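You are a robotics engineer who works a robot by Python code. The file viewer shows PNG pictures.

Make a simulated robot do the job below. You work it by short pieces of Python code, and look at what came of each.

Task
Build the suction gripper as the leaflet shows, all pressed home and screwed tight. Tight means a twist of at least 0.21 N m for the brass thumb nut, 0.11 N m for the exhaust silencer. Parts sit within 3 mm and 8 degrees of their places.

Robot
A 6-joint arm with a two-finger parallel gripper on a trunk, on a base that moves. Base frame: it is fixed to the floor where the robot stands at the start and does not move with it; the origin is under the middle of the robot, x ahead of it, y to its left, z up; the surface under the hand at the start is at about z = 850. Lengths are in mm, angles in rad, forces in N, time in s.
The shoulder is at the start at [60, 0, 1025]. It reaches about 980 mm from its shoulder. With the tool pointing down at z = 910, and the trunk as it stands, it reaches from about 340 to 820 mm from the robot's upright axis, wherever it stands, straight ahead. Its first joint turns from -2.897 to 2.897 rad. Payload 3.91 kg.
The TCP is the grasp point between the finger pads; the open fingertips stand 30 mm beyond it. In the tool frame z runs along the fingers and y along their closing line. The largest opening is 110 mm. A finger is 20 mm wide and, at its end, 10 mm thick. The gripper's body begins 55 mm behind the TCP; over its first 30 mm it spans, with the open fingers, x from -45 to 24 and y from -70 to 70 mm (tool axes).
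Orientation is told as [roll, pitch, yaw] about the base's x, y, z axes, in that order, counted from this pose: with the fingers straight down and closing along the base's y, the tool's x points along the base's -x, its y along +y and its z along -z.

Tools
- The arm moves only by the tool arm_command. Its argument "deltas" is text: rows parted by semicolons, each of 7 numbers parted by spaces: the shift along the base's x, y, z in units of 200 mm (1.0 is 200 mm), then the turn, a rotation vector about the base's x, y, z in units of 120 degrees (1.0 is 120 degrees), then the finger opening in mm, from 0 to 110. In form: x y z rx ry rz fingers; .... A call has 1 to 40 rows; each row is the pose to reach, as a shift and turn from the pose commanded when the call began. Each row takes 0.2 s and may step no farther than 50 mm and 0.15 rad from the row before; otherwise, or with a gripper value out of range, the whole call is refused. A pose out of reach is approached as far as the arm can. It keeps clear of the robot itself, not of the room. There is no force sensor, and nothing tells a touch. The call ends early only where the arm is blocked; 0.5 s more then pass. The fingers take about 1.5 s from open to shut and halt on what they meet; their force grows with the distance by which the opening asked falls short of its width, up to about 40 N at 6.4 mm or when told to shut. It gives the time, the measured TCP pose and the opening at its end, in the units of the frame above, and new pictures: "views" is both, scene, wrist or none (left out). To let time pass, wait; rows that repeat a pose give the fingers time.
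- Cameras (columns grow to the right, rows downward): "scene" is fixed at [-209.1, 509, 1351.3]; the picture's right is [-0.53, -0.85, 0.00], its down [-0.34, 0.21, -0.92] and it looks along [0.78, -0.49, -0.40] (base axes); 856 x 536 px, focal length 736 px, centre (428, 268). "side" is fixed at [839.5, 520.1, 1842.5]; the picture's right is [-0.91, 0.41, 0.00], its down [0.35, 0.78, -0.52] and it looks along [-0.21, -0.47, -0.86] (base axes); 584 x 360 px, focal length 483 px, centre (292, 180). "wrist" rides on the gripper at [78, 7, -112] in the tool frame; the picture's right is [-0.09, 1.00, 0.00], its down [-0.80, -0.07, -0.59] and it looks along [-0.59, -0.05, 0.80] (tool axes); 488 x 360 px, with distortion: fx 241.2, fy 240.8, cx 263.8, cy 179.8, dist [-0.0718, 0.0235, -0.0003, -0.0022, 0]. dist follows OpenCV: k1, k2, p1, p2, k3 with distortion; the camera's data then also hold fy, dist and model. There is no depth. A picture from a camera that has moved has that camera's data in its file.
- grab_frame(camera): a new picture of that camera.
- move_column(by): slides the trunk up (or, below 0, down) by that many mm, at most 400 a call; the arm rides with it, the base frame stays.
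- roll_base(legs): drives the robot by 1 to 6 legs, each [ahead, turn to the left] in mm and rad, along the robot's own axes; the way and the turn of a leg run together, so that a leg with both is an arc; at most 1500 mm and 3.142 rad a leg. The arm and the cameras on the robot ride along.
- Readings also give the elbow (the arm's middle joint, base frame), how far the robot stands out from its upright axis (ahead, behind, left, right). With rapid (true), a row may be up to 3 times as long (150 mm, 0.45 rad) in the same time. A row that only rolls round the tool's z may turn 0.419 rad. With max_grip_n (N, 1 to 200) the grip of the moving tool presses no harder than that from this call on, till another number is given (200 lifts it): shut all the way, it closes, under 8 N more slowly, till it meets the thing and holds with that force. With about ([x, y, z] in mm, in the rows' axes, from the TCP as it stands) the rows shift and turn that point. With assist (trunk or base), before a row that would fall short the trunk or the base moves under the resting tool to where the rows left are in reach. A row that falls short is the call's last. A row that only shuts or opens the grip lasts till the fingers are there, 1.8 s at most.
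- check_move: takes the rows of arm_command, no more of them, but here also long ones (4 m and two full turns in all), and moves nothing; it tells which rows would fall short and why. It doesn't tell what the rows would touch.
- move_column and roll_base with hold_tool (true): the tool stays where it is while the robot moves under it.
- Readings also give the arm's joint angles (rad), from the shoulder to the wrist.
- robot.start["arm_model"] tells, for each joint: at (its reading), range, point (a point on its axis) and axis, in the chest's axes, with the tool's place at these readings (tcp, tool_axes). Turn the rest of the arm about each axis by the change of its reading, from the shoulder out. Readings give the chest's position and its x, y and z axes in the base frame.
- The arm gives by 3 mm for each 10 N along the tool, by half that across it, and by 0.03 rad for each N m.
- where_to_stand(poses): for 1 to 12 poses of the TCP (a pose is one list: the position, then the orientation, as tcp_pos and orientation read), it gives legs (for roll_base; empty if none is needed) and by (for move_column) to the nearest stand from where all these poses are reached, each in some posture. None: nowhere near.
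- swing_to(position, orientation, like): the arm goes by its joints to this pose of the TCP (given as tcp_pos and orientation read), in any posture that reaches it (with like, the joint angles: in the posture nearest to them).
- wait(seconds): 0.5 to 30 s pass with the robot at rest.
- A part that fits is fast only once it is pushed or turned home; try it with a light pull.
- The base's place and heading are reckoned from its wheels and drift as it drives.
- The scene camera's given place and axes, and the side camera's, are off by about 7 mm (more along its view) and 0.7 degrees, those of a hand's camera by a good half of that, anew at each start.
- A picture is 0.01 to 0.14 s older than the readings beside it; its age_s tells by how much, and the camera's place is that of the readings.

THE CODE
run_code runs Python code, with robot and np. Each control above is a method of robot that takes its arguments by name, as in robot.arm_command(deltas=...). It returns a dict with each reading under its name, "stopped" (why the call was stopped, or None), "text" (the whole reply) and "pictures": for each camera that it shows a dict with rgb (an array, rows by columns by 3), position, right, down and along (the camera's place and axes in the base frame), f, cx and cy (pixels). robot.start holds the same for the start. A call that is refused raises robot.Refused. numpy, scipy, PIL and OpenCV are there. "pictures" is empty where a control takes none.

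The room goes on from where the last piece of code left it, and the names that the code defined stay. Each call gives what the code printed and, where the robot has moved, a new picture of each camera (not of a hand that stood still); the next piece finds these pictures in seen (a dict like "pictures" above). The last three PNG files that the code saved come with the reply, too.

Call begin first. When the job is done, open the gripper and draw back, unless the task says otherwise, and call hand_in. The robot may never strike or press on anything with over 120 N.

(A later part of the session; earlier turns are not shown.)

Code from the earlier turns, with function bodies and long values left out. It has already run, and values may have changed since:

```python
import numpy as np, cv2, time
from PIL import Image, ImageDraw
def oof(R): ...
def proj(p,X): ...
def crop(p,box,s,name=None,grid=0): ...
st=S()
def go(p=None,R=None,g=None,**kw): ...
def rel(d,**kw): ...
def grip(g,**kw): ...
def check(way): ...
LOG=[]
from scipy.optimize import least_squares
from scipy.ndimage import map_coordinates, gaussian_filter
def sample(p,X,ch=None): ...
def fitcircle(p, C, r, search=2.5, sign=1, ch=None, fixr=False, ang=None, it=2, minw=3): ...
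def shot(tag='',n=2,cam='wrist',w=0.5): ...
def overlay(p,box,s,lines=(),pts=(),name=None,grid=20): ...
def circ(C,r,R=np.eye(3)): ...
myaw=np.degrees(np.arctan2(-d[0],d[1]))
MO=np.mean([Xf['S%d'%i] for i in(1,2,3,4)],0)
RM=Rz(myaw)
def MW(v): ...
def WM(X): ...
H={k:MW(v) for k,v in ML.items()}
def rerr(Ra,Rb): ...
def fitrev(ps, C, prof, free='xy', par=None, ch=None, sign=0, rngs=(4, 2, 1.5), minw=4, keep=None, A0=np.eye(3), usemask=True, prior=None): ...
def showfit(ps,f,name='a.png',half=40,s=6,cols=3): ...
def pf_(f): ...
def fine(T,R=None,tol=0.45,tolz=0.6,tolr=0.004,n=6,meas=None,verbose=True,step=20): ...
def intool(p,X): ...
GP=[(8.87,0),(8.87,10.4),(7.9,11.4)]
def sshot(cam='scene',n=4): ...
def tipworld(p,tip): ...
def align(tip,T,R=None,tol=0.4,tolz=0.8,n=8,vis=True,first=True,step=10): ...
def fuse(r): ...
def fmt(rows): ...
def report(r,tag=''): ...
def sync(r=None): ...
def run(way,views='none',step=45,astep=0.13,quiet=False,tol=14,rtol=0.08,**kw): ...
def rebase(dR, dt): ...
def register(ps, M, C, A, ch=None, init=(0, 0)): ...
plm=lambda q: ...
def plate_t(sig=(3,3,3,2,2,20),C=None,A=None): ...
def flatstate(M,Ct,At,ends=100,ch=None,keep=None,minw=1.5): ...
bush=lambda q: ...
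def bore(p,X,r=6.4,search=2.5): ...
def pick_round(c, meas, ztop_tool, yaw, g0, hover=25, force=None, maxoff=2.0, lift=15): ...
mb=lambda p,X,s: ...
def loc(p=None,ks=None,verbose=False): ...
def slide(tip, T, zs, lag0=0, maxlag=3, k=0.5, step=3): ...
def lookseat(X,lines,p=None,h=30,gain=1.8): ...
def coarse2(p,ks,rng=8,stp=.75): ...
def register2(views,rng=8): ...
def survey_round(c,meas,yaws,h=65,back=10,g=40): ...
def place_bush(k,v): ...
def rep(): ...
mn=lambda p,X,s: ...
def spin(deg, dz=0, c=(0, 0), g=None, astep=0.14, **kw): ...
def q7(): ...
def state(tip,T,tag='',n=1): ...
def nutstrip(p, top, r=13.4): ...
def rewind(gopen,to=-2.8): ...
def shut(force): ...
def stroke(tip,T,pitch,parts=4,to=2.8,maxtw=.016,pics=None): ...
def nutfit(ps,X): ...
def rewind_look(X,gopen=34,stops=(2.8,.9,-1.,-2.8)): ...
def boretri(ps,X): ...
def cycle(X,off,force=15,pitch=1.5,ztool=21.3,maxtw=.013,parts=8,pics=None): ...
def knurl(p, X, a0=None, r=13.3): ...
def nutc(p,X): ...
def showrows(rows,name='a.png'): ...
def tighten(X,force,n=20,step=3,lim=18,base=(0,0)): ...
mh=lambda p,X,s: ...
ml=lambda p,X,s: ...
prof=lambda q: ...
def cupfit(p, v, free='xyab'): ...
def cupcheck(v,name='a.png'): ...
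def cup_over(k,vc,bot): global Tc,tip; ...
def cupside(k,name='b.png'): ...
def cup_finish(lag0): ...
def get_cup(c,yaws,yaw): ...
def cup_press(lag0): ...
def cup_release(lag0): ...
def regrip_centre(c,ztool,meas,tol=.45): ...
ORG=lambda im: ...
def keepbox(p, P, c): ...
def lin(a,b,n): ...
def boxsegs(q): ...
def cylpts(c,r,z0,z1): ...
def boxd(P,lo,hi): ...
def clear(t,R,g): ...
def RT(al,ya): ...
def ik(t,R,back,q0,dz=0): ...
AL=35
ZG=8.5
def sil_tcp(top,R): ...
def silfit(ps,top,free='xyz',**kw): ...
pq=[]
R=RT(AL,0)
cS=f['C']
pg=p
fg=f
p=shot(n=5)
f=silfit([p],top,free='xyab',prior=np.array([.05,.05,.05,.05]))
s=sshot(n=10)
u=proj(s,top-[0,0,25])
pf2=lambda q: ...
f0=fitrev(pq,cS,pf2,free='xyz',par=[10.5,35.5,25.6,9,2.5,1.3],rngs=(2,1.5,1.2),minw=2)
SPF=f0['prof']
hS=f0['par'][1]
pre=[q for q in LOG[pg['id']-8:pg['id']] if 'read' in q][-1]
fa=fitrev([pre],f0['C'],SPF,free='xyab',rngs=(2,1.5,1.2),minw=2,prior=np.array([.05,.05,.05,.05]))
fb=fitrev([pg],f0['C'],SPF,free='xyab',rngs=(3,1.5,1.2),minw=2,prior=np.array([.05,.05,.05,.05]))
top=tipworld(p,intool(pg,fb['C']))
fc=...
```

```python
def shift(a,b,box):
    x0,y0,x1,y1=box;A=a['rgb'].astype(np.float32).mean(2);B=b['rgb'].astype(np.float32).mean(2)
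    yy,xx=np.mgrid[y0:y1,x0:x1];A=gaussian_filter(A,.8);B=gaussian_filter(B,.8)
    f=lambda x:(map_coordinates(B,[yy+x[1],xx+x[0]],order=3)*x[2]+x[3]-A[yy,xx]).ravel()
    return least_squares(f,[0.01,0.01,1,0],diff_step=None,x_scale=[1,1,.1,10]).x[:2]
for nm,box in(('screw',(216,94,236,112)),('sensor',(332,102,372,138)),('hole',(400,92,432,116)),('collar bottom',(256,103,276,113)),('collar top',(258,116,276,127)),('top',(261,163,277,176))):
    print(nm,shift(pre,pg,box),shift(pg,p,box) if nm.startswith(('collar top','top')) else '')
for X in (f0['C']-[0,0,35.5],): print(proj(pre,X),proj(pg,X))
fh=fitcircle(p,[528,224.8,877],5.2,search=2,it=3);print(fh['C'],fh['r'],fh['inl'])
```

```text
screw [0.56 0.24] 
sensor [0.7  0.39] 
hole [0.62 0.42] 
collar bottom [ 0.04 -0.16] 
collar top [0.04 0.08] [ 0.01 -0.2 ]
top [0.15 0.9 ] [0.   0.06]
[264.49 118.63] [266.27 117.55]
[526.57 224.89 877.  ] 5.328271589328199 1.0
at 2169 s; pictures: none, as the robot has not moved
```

```python
SPH=[(4.2,-41.7),(4.8,-41.1),(4.8,-35.57),(10.9,-35.56),(10.9,-27),(9.34,-26.9),(9.34,-2.2),(7.2,0)]
ALH=36.4
R0s=RT(ALH,0);axt=R0s.T@[0,0,1.];AS=R0s.T@np.eye(3)
topt=np.array([-6.0,.1,13.0]);tip=topt-41.7*axt;print(tip)
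st.held=(topt,AS,SPH)
EXT=H['EX'].copy()
def pose(ya,h,al=None,T=None):
    R=RT(ALH if al is None else al,ya);return (EXT if T is None else T)+[0,0,h]-R@tip,R
way=[(st.p+[0,0,70],st.R,0),(MW([-125,120,120]),R0s,0),(MW([-110,-45,110]),R0s,0),(pose(0,60)[0],R0s,0),(*pose(30,55),0),(*pose(58,50),0),(*pose(58,25),0)]
for w in way+[(*pose(58,0),0),(*pose(58,-6),0)]: print(round(min(clear(w[0],w[1],18).values()),1),end=' ')
check(way)
```

```text
[18.75  0.1  46.56]
120.1 96.2 70.6 30.3 25.3 19.8 20.4 13.3 11.5 every row is in reach
at 2169 s; pictures: scene, wrist, side
```

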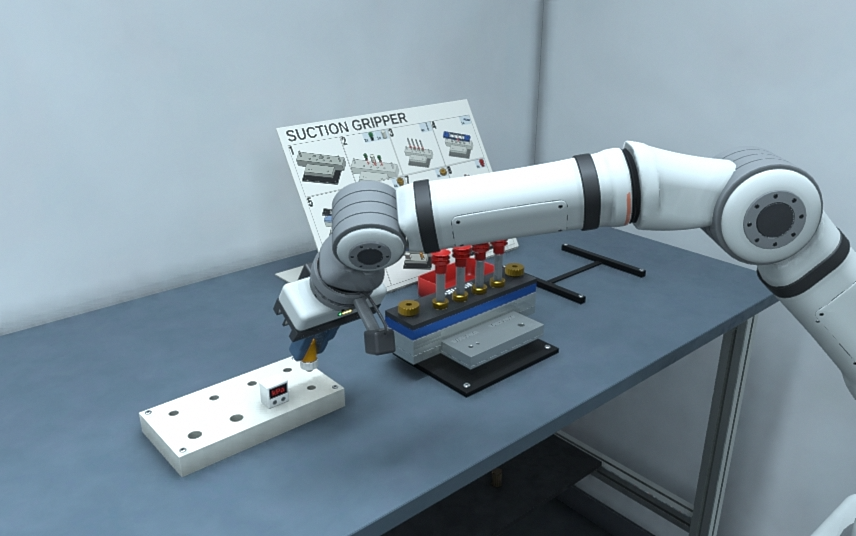

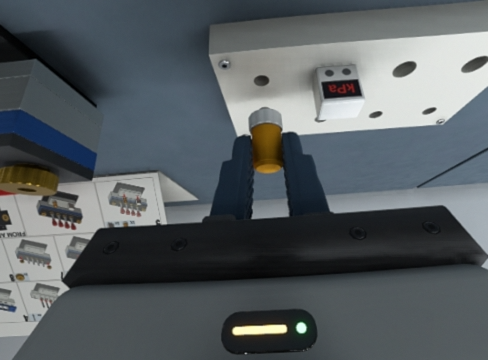

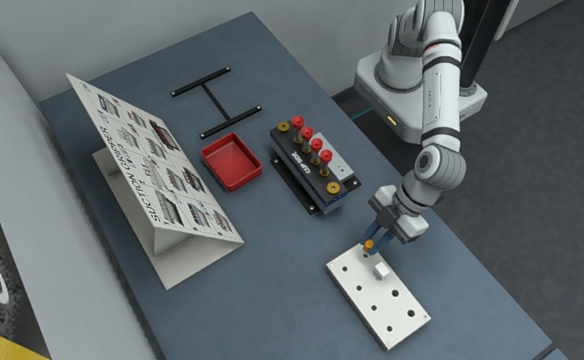

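```python
src=open('h11.py').read().replace("C=st.p+st.R@[c[0],c[1],0]","C=st.p+st.R@(np.r_[c,0][:3])")
open('h11.py','w').write(src);exec(src)
for w in way: go(w[0],w[1],quiet=True,step=30)
go(*pose(58,14),quiet=True,step=6)
p=loc(shot(n=5),verbose=True);s=sshot(n=16)
def sil_lines(top,A=np.eye(3)): return [top+circ([0,0,-z],r)@A.T for r,z in((7.2,0),(9.3,2.2),(10.9,27),(10.9,35.56),(4.8,41.1))]
top=tipworld(p,topt);L=sil_lines(top)+[circ(H['EX'],5.25)]
u=proj(p,top-[0,0,28]);overlay(p,(u[0]-45,u[1]-55,u[0]+45,u[1]+55),8,L,grid=0).save('a.png')
u=proj(s,top-[0,0,28]);overlay(s,(u[0]-25,u[1]-28,u[0]+25,u[1]+28),16,L,grid=0).save('b.png')
print(RM.T@(tipworld(p,tip)-EXT),st.last['joint angles'])
```

```text
loc ['EX'] [-0.72 -1.1  -0.26 -0.05  0.04  0.  ] 0.014748506297459727
[ 0.18 -2.23 12.44] [-0.209, 0.049, 0.0, 1.957, 0.658, 0.778, -1.199]
at 2179 s; pictures: scene, wrist, side, a.png, b.png
```

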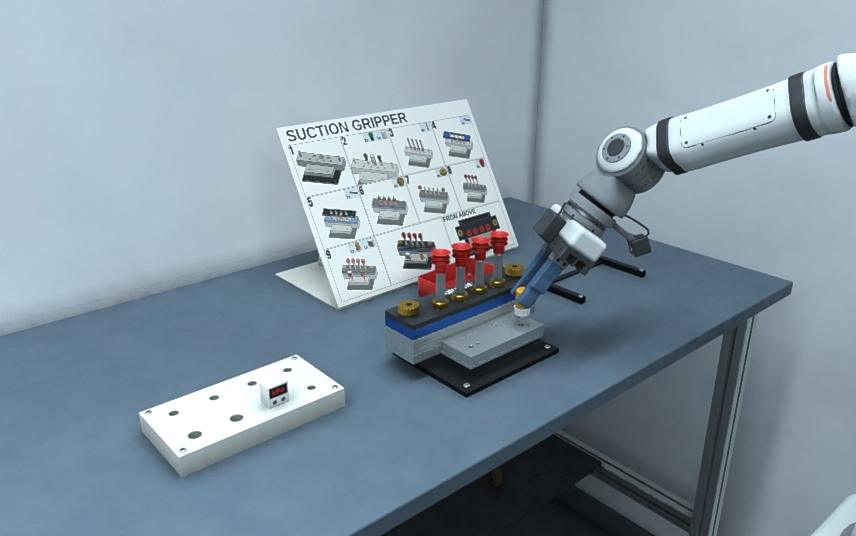

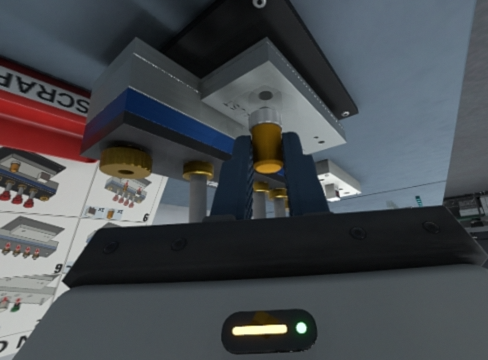

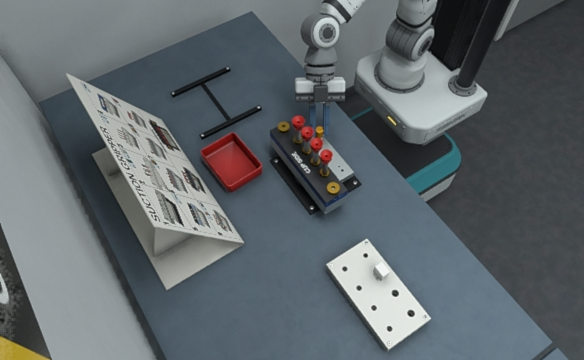

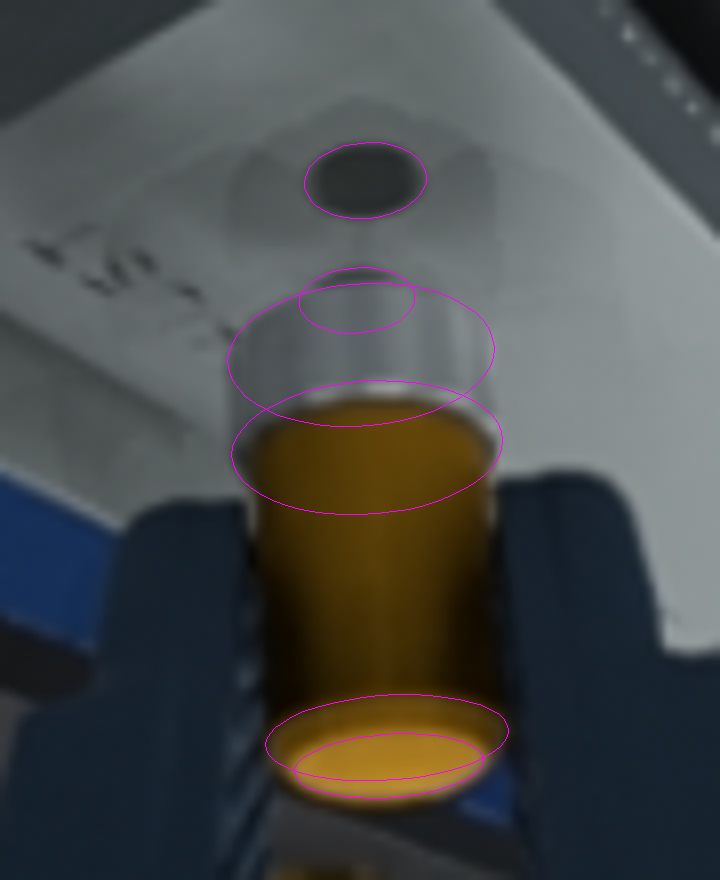

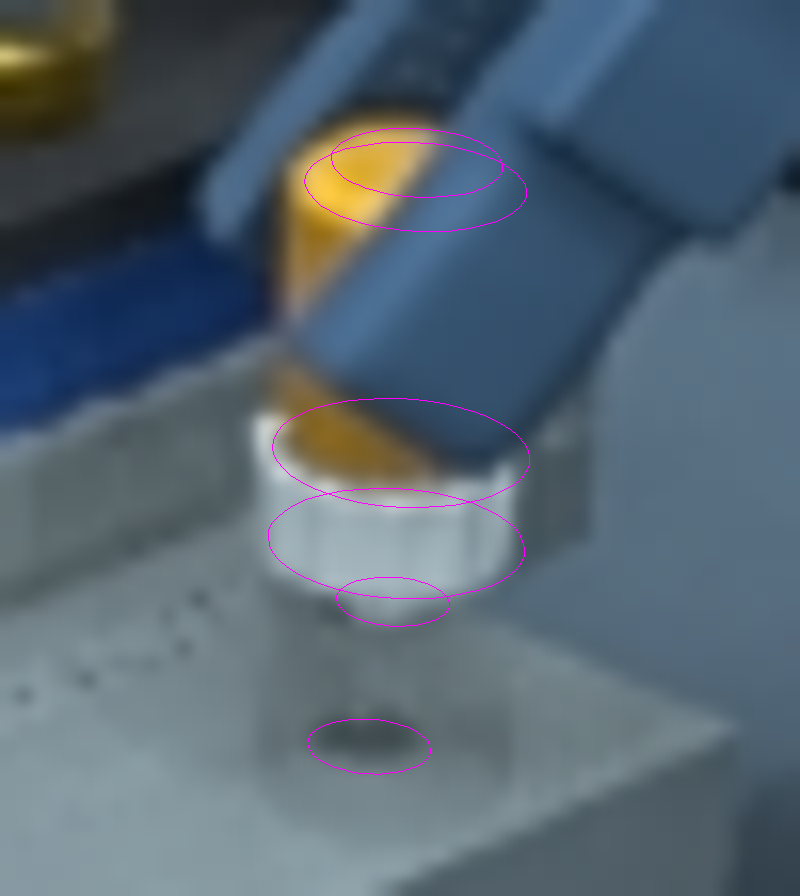

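```python
src='''
import itertools
def scenemask(s,p,grow=2):
    m=np.zeros(s['rgb'].shape[:2],np.uint8);g=p['g']
    for lo,hi in(([-10,g/2,0],[10,g/2+10,30]),([-10,g/2,-55],[10,g/2+19,0]),([-10,-g/2-10,0],[10,-g/2,30]),([-10,-g/2-19,-55],[10,-g/2,0]),([-24,-70,-85],[24,70,-55])):
        P=np.array([p['t']+p['R']@np.array(c) for c in itertools.product(*zip(lo,hi))])
        if lo[0]==-10 and (P.mean(0)-p['t']-p['R']@[0,0,P.shape[0]*0+(lo[2]+hi[2])/2])@s['along']>0: continue
        cv2.fillConvexPoly(m,cv2.convexHull(np.round(proj(s,P)).astype(np.int32)),1)
    return cv2.dilate(m,np.ones((2*grow+1,2*grow+1),np.uint8))
def scenereg(s,ks):
    d=[]
    for k in ks:
        u=proj(s,H[k]);x0,y0=np.round(u).astype(int);I=s['rgb'][y0-4:y0+5,x0-7:x0+8].astype(float).mean(2)
        w=np.clip(np.median(I)-I-.25*(np.median(I)-I.min()),0,None);yy,xx=np.mgrid[y0-4:y0+5,x0-7:x0+8]
        d.append(np.array([(w*xx).sum(),(w*yy).sum()])/w.sum()-u)
    return np.array(d)
'''
open('h15.py','w').write(src);exec(src)
d=scenereg(s,['EX','P1']);print(d);SOFF=d[0]
def sil2(p,s,name='a.png'):
    s=dict(s);s['cx']=s['cx']+SOFF[0];s['cy']=s['cy']+SOFF[1];m=scenemask(s,p,1)
    def keep(q,c,n):
        if q['cam']=='wrist': return np.ones(len(c),bool)
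        I=np.round(c).astype(int);return m[I[:,1],I[:,0]]==0
    f=fitrev([p,s],tipworld(p,topt),SPH,free='xyzab',rngs=(2,1.5,1.2),minw=2,keep=keep,prior=np.array([.05,.05,.05,.05,.05]))
    tp=f['C']-41.7*f['A'][:,2]
    print('tip',RM.T@(tp-EXT),'tilt',(RM.T@f['A'][:,2]*1000)[:2].round(0),'inl %.2f'%f['inl'],[len(e) for e in f['E']],'in tool',intool(p,tp))
    if name:
        Image.fromarray(np.hstack([showfit([p],dict(f,E=f['E'][:1]),name=None,half=48,s=7),showfit([s],dict(f,E=f['E'][1:]),name=None,half=24,s=14)])).save(name)
    return tp,f
tp,f=sil2(p,s)
```

```text
[[-0.17 -0.76]
 [ 0.79 -0.24]]
tip [ 0.99 -2.02 12.36] tilt [-10.  25.] inl 0.62 [55, 31] in tool [18.31 -0.47 46.98]
at 2179 s; pictures: a.png
```

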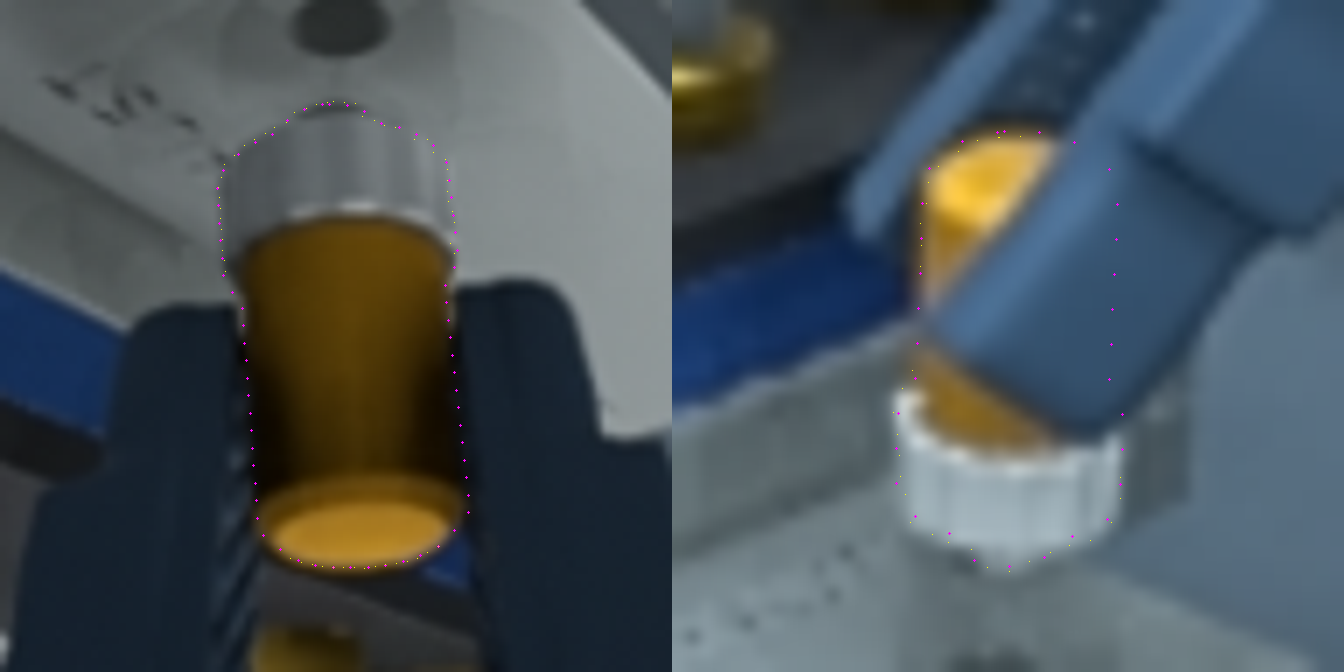

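```python
fw=RT(ALH,58).T@(RM@[.53,.85,0])
tip=tip+.8*fw
ALH=37.0;R0s=RT(ALH,0);axt=R0s.T@[0,0,1.];AS=R0s.T;topt=tip+41.7*axt;st.held=(topt,AS,SPH)
Rw=RT(ALH,58)
align(tip,EXT+[0,0,10],Rw,tol=.4,step=4)
p=loc(shot(n=4),verbose=True);s=sshot(n=16);print(RM.T@(tipworld(p,tip)-EXT))
tp,f=sil2(p,s,'b.png')
s2=dict(s);s2['cx']+=SOFF[0];s2['cy']+=SOFF[1]
L=sil_lines(EXT+[0,0,41.7+(tipworld(p,tip)-EXT)[2]])+[circ(H['EX'],5.25)];u=proj(s2,EXT+[0,0,25])
overlay(s2,(u[0]-20,u[1]-25,u[0]+20,u[1]+25),18,L,grid=0).save('a.png')
```

```text
align 8 tip err [ 0.32 -0.84  0.89] rot [-1.   0.2 -2.3]
loc ['EX', 'P2'] [-1.   -1.65 -0.03  0.37  0.1  -0.22] 0.1965857353866922
[ 0.11 -0.91 10.93]
tip [ 0.57 -1.22 10.75] tilt [-12.  22.] inl 0.60 [55, 31] in tool [18.22 -0.46 47.17]
at 2188 s; pictures: scene, wrist, side, b.png, a.png
```

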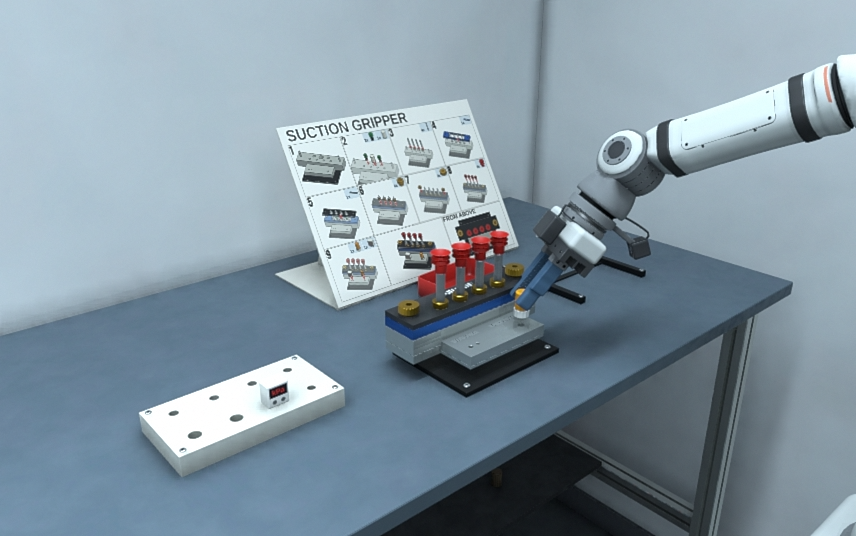

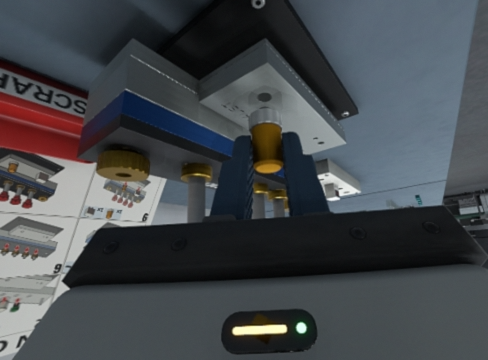

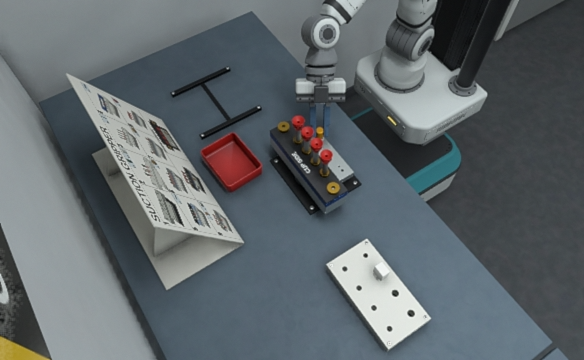

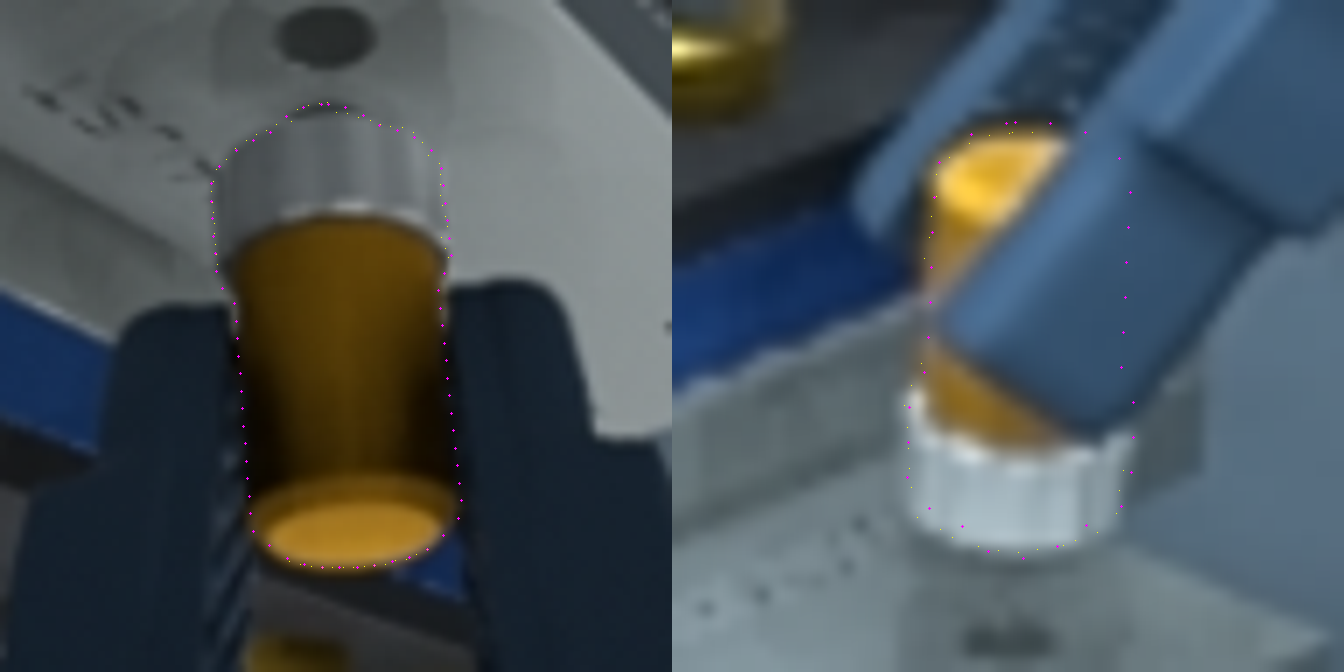

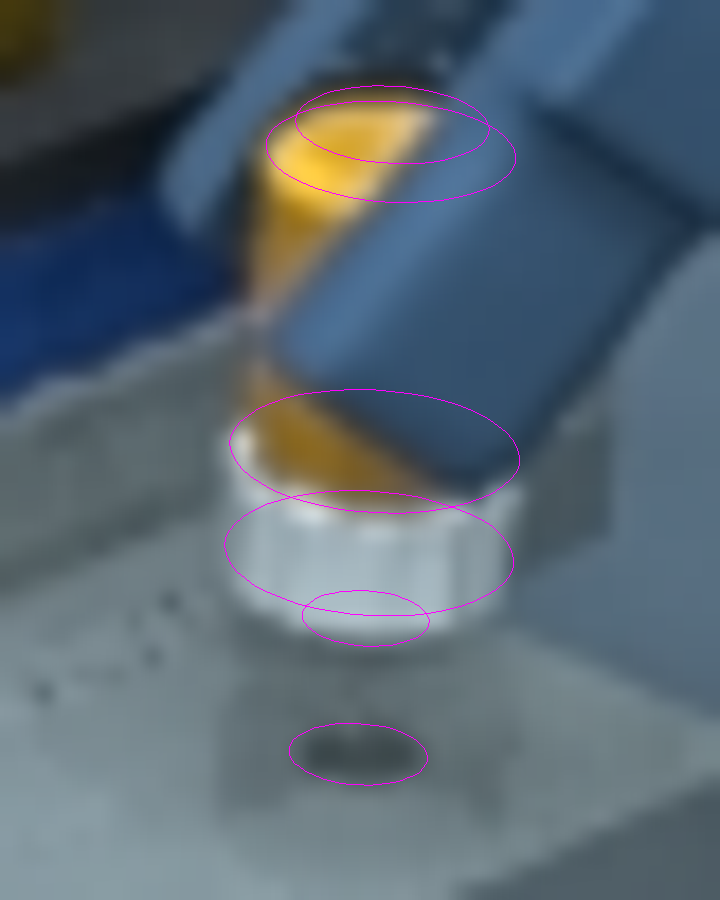

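```python
tr,Rr=fuse(st.last);cur=tr+Rr@tip
Tr=np.r_[(cur+RM@np.array([-.85,.53,0])*.55)[:2],cur[2]-10.2]   # hole in the readings' frame
st.p=tr.copy()
print(RM.T@(Tr-EXT))
p,e=state(tip,Tr,'start')
for z in(6,3.5,2,.7,-.6,-1.9,-3.2,-4.5):
    lag=p['t'][2]-st.p[2]
    rel(np.r_[-.5*(RM@e)[:2]*(np.hypot(*e[:2])>.35),z-(e[2]-lag)],quiet=True,step=3);p,e=state(tip,Tr,'down',n=2)
    if p['t'][2]-st.p[2]>1.7: break
s=sshot(n=16);s2=dict(s);s2['cx']+=SOFF[0];s2['cy']+=SOFF[1]
L=sil_lines(EXT+[0,0,41.7+e[2]])+[circ(H['EX'],5.25)];u=proj(s2,EXT+[0,0,18])
overlay(s2,(u[0]-20,u[1]-22,u[0]+20,u[1]+22),18,L,grid=0).save('a.png')
crop(p,(225,85,310,185),8,'b.png')
```

```text
[0.88 0.84 0.76]
start q7 -1.22 tip [ 0.47 -0.29 10.2 ] side [0. 0.] lag 0.0 rot [-1.  0. -2.] g 17.5
down q7 -1.23 tip [-1.13 -0.05  4.61] side [-1.3  0.1] lag -1.4 rot [-2.  1. -0.] g 17.5
down q7 -1.23 tip [-0.68  0.28  2.05] side [-1.5  0.4] lag -1.5 rot [-1.  0. -1.] g 17.5
down q7 -1.24 tip [-0.01 -0.64  1.02] side [-1.1 -0.4] lag -1.0 rot [-2.  1. -1.] g 17.5
down q7 -1.24 tip [ 0.26 -0.49  0.05] side [-0.8 -0.6] lag -0.6 rot [-2.  1.  1.] g 17.5
down q7 -1.24 tip [-0.36  0.33 -0.9 ] side [-1.3  0. ] lag -0.3 rot [-2.  1. -1.] g 17.5
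down q7 -1.24 tip [-0.66  0.38 -1.31] side [-1.8  0.2] lag 0.6 rot [-1.  1. -0.] g 17.5
down q7 -1.25 tip [-0.3   0.21 -0.78] side [-1.8  0.2] lag 2.4 rot [ 0. -1.  0.] g 17.5
at 2195 s; pictures: scene, wrist, side, a.png, b.png
```

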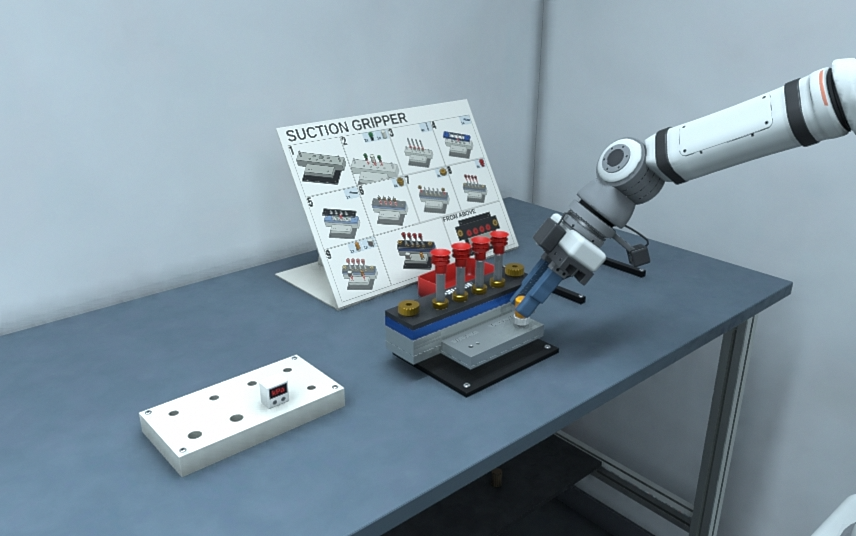

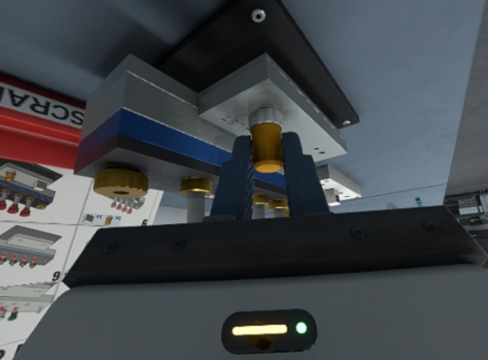

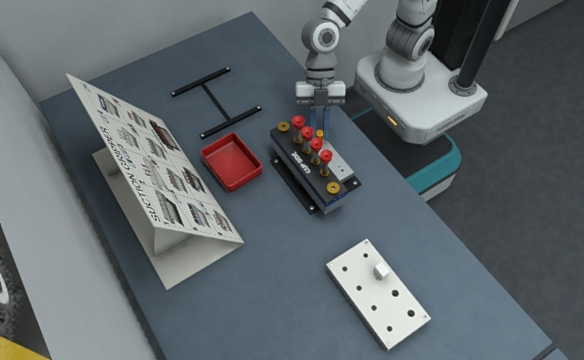

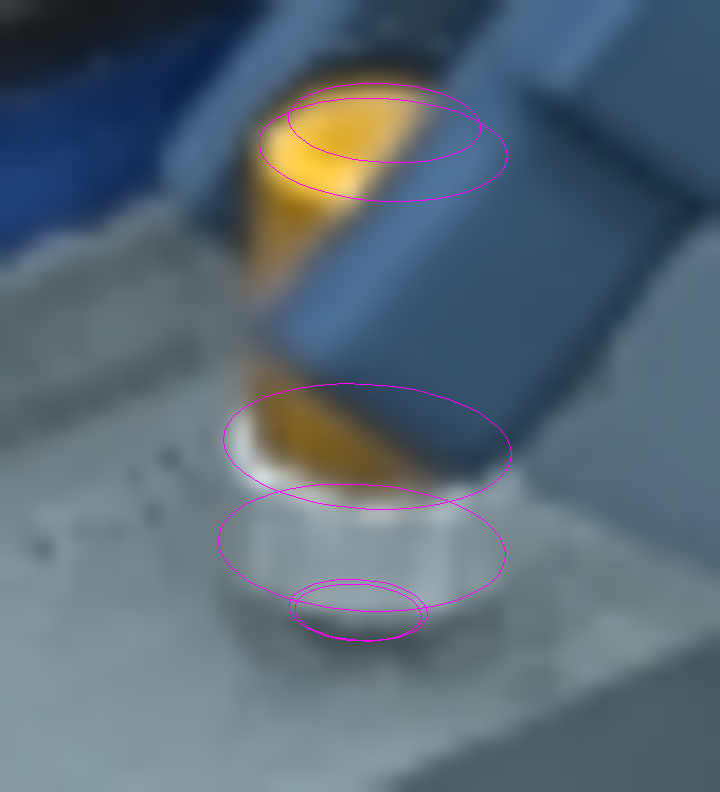

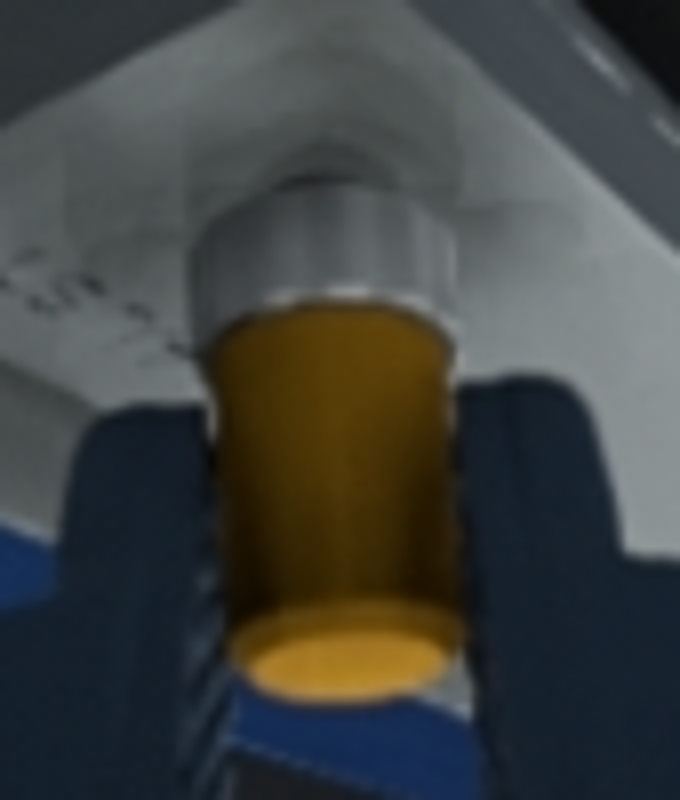

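```python
def yanow(): return np.degrees(oof(st.R)[2])-myaw
rel(RM@[-.4,0,1.6],quiet=True);state(tip,Tr,'eased')
for ya in(-26,):
    t_,R_=pose(ya,-6);print('clear',min(clear(t_,R_,26).values()))
pics=[]
for i in range(4):
    spin(-21,dz=-.09,c=tip,astep=.09);p,e=state(tip,Tr,'cw %.0f'%yanow(),n=2);pics.append(np.array(crop(p,(230,90,305,180),5)))
Image.fromarray(np.hstack(pics)).save('a.png')
lag=p['t'][2]-st.p[2]
rel([0,0,lag+1.2+1.8],quiet=True);p1,e=state(tip,Tr,'pulled',n=2)
rel([0,0,-2.6],quiet=True);p2,e=state(tip,Tr,'back',n=2)
print('background shift',shift(p,p1,(150,40,230,110)),shift(p,p2,(150,40,230,110)))
```

```text
eased q7 -1.24 tip [-0.19  0.27 -0.89] side [-1.3  0.2] lag 0.7 rot [ 0.  1. -1.] g 17.5
clear 11.483486053066907
cw 37 q7 -0.65 tip [ 0.18 -0.54 -0.79] side [-1.  -0.7] lag 0.8 rot [ 2. -1.  3.] g 17.9
cw 16 q7 0.36 tip [ 0.66 -0.82 -1.05] side [-0.7 -0.7] lag 0.7 rot [-1. -5. -4.] g 17.9
cw -5 q7 1.10 tip [ 0.39 -0.96 -1.52] side [-1.1 -0.9] lag 0.2 rot [-1. -9. -2.] g 17.9
cw -26 q7 1.50 tip [ 0.71 -2.35 -1.33] side [-0.6 -2.2] lag 0.5 rot [-4. -6.  1.] g 17.9
pulled q7 1.50 tip [ 0.58 -1.87 -0.84] side [-0.7 -1.8] lag -2.5 rot [-2. -3.  2.] g 17.8
back q7 1.50 tip [ 0.63 -2.32 -1.14] side [-0.6 -2.1] lag -0.2 rot [-4. -4. -2.] g 17.8
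background shift [0.03 0.09] [0.05 0.12]
at 2206 s; pictures: scene, wrist, side, a.png
```

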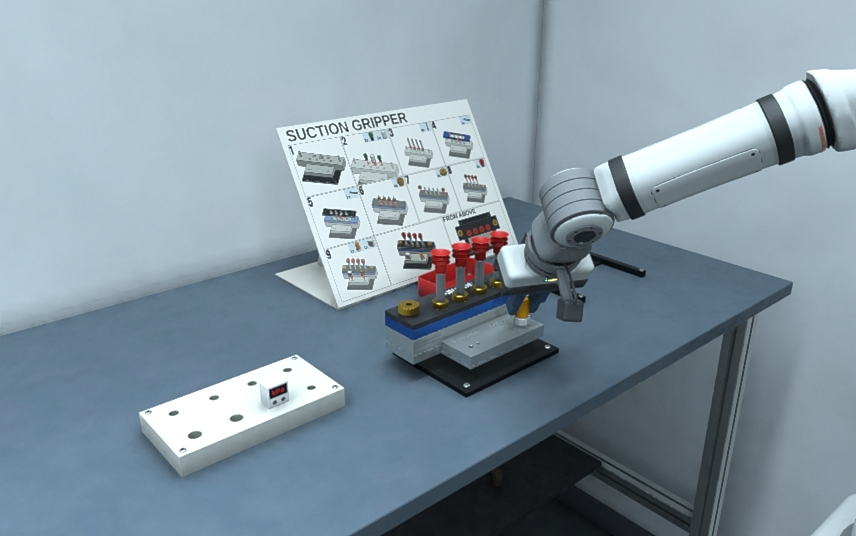

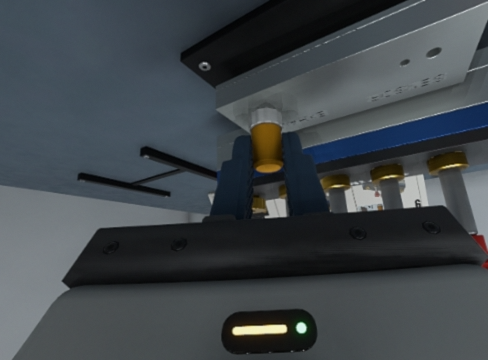

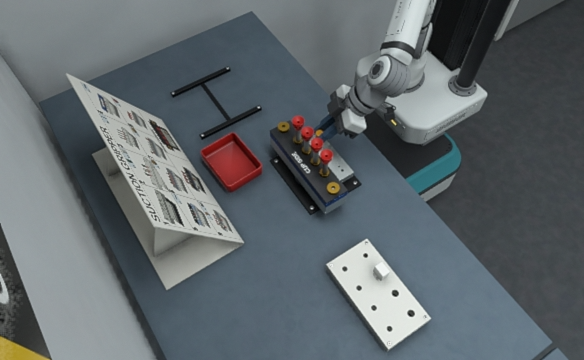

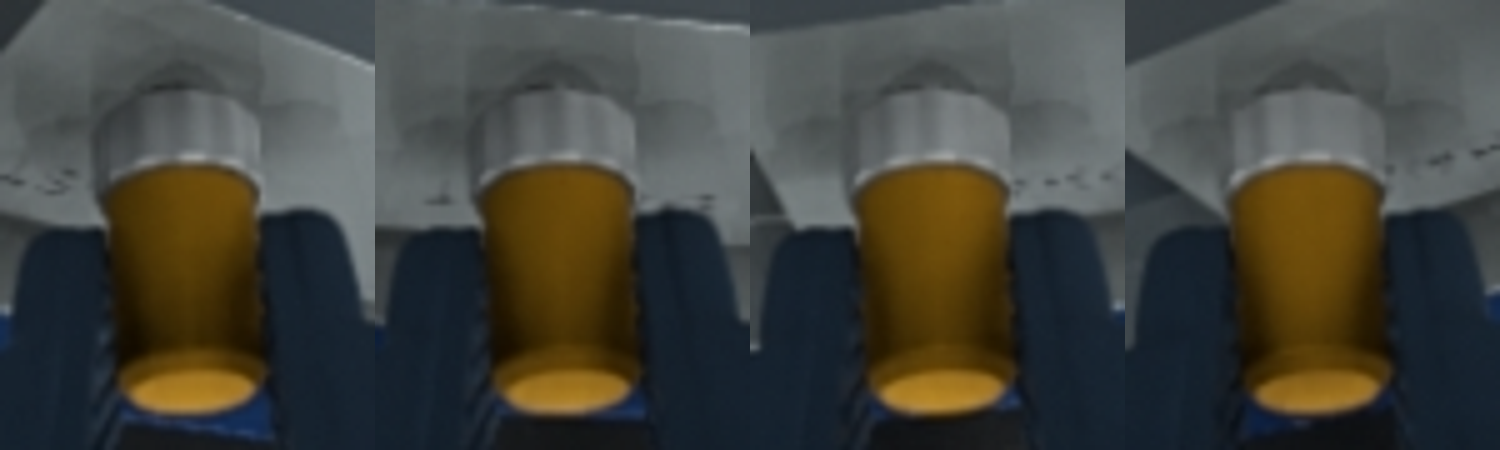

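```python
rel([0,0,4.6],quiet=True,step=2.5);p1,e=state(tip,Tr,'pulled',n=2)
print('background shift',shift(p,p1,(150,40,230,110)),'silencer',shift(p,p1,(258,116,276,127)))
rel([0,0,-3.6],quiet=True);p2,e=state(tip,Tr,'back',n=2)
```

```text
pulled q7 1.50 tip [ 0.81 -2.15 -1.  ] side [-0.4 -1.9] lag -4.6 rot [-5. -2. -2.] g 17.8
background shift [0.18 0.12] silencer [0.01 0.  ]
back q7 1.50 tip [ 0.17 -1.98 -1.19] side [-1.1 -1.8] lag -1.2 rot [-4. -4. -0.] g 17.8
at 2208 s; pictures: scene, wrist, side
```

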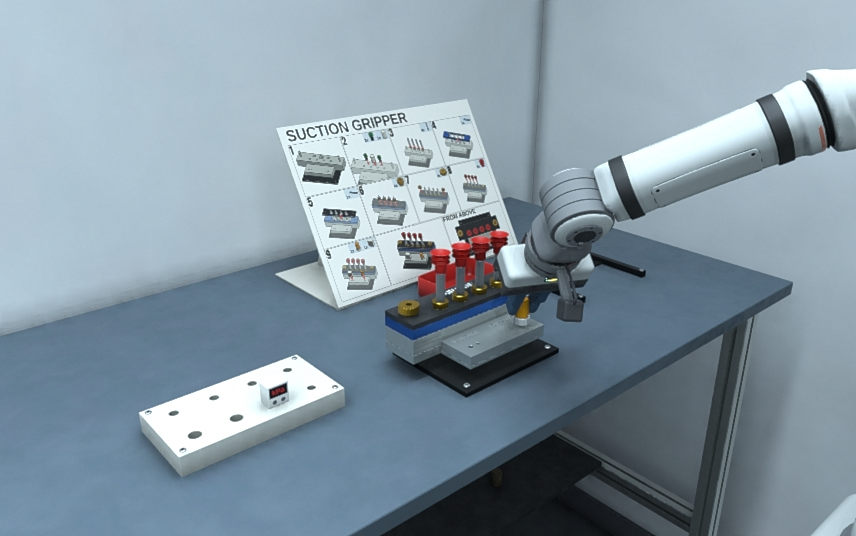

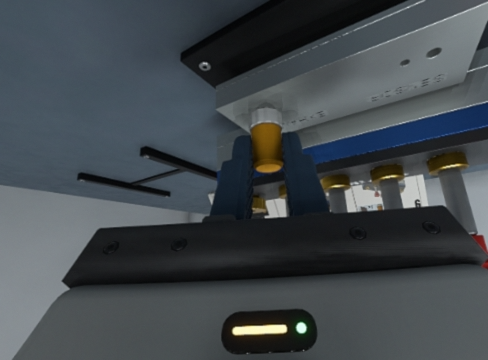

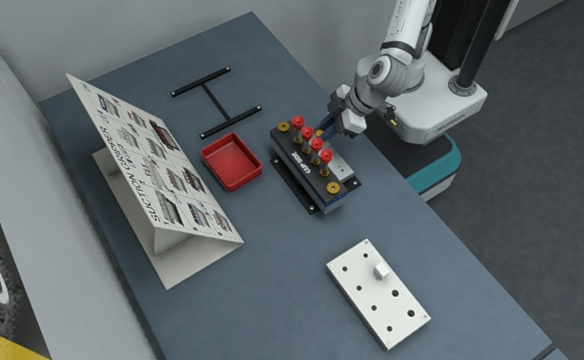

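```python
src='''
def sil_rewind(top,stops=(-26,2,30,58),gopen=26,n=2):
    grip(gopen,quiet=True);ps=[];off=[]
    for a in stops:
        if abs(yanow()-a)>1: spin(a-yanow(),c=GP,astep=.12)
        p=shot(n=n);ps.append(p);off.append(p['t']+p['R']@GP-st.p-st.R@GP)
    f=silfit(ps,top);lat=[]
    for p in ps:
        g=silfit([p],f['C'],free='xy');lat.append(intool(p,g['C']-[0,0,ZG])-GP)
    print('top',WM(f['C']),'inl %.2f'%f['inl'],'off',(np.array(off)@RM).mean(0),'lat',np.round(np.array(lat)[:,1],1),'fwd',np.round(np.array(lat)[:,2]/.6,1))
    return f,ps,np.mean(off,0)
'''
open('h16.py','w').write(src);exec(src)
GP=tip+(41.7-ZG)*axt;print(GP)
st.held=None
f,ps,off=sil_rewind(EXT+[0,0,40.5]);showfit(ps,f,half=42,s=4,cols=4)
```

```text
[-1.88  0.1  20.52]
top [-56.46 -45.08  23.84] inl 0.76 off [-1.56 -0.1  -1.38] lat [-0.6 -1.  -0.6  0.4] fwd [ 0.5 -1.7  0.7 -3.7]
at 2215 s; pictures: scene, wrist, side, a.png
```

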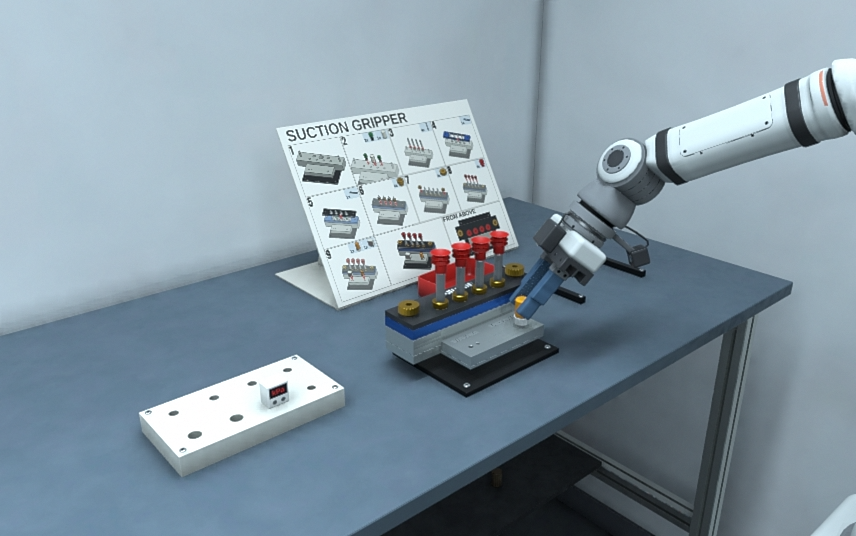

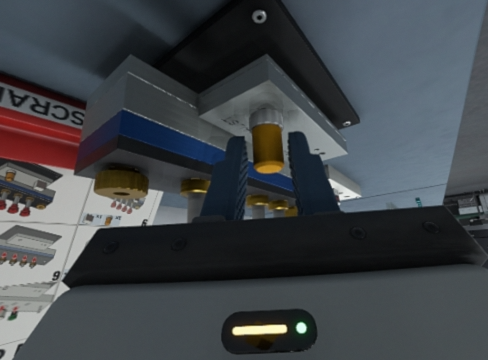

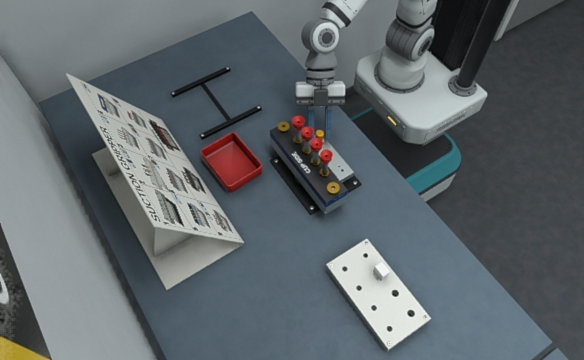

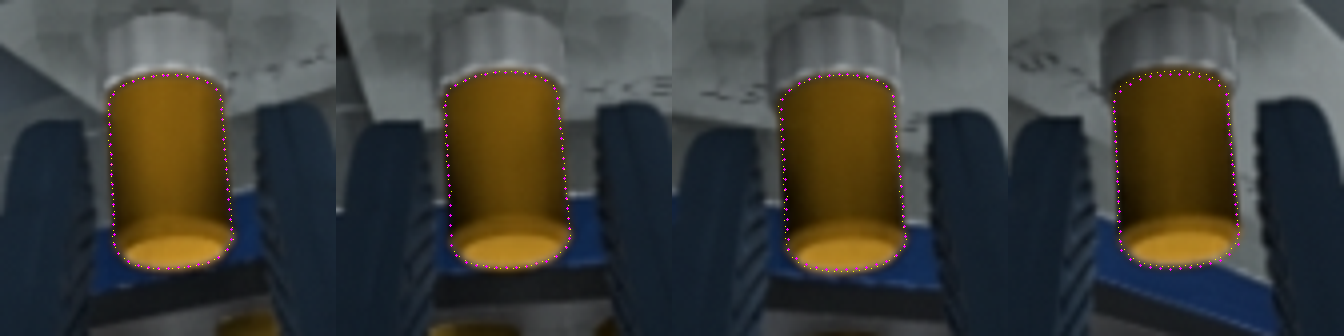

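```python
def flutes(p,top):
    # collar unwrapped in the hand's own angle
    d=-(p['R']@[0,0,1.]);a0=np.arctan2(d[1],d[0]);th=a0+np.radians(np.linspace(-65,65,260));zz=np.linspace(-27,-34,14)
    P=top+np.stack([10.8*np.cos(th)[None]+0*zz[:,None],10.8*np.sin(th)[None]+0*zz[:,None],zz[:,None]+0*th[None]],-1)
    return sample(p,P)[0]
def sil_cycle(top,force=15,pitch=1.5,parts=2,rows=None):
    shut(force);out=[]
    p=shot(n=2);tt=intool(p,silfit([p],top,free='xy')['C']) if False else GP+ZG*axt
    if rows is not None: rows.append(flutes(p,tipworld(p,tt)))
    for i in range(parts):
        spin(-84/parts,dz=-pitch*84/360/parts,c=GP,astep=.1);p=shot(n=2)
        d=RM.T@(tipworld(p,GP)-st.p-st.R@GP);out.append('%s tw %.0f g %.1f'%(d.round(1),rerr(p['R'],st.R)[2]*1000,p['g']))
        if rows is not None: rows.append(flutes(p,tipworld(p,tt)))
    print('  ',' | '.join(out))
    return sil_rewind(top-[0,0,pitch*84/360])
rel(RM@[-.5,-.8,0],quiet=True);st.p=st.p+off
top=f['C'];hs=[top[2]];rows=[]
for i in range(4):
    f,ps,off=sil_cycle(top,rows=rows);top=f['C'];hs.append(top[2]);rows.append(rows[-1]*0)
print(np.array(hs)-MO[2],WM(st.p+st.R@GP)+[0,0,ZG])
I=np.vstack([np.clip((r-gaussian_filter(r,(0,25)))*14+128,0,255) for r in rows]).astype(np.uint8);Image.fromarray(I).resize((780,I.shape[0]*3)).save('a.png')
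```

```text
[ 0.7 -0.1  0.8] tw -2 g 17.7 | [ 0.6 -0.7  0.9] tw -5 g 17.7
top [-56.17 -45.    23.31] inl 0.75 off [-0.01  0.14  0.87] lat [-0.5 -0.  -0.5 -0.2] fwd [2.9 1.  1.5 1.7]
   [0.3 0.5 0.8] tw 1 g 17.8 | [1.2 0.1 1.1] tw -1 g 17.8
top [-55.88 -45.11  23.  ] inl 0.58 off [1.12 0.09 1.32] lat [-0.1 -0.   0.1  0.7] fwd [1.2 2.4 0.7 0.4]
   [0.9 0.7 1.3] tw 2 g 18.0 | [1.4 0.3 1.9] tw -4 g 18.0
top [-56.39 -45.2   23.02] inl 0.70 off [-0.21  0.32  1.04] lat [ 0.5 -0.  -0.6 -0.2] fwd [ 2.8  0.1  1.8 -1.5]
   [1.1 0.  1.2] tw -0 g 17.8 | [ 0.6 -0.1  1.3] tw -2 g 17.8
top [-55.61 -45.02  22.95] inl 0.71 off [0.27 0.04 1.36] lat [-0.3 -0.5  0.1  0.1] fwd [2.3 1.4 0.2 2.4]
[23.84 23.31 23.   23.02 22.95] [-56.07 -45.02  22.65]
at 2274 s; pictures: scene, wrist, side, a.png
```

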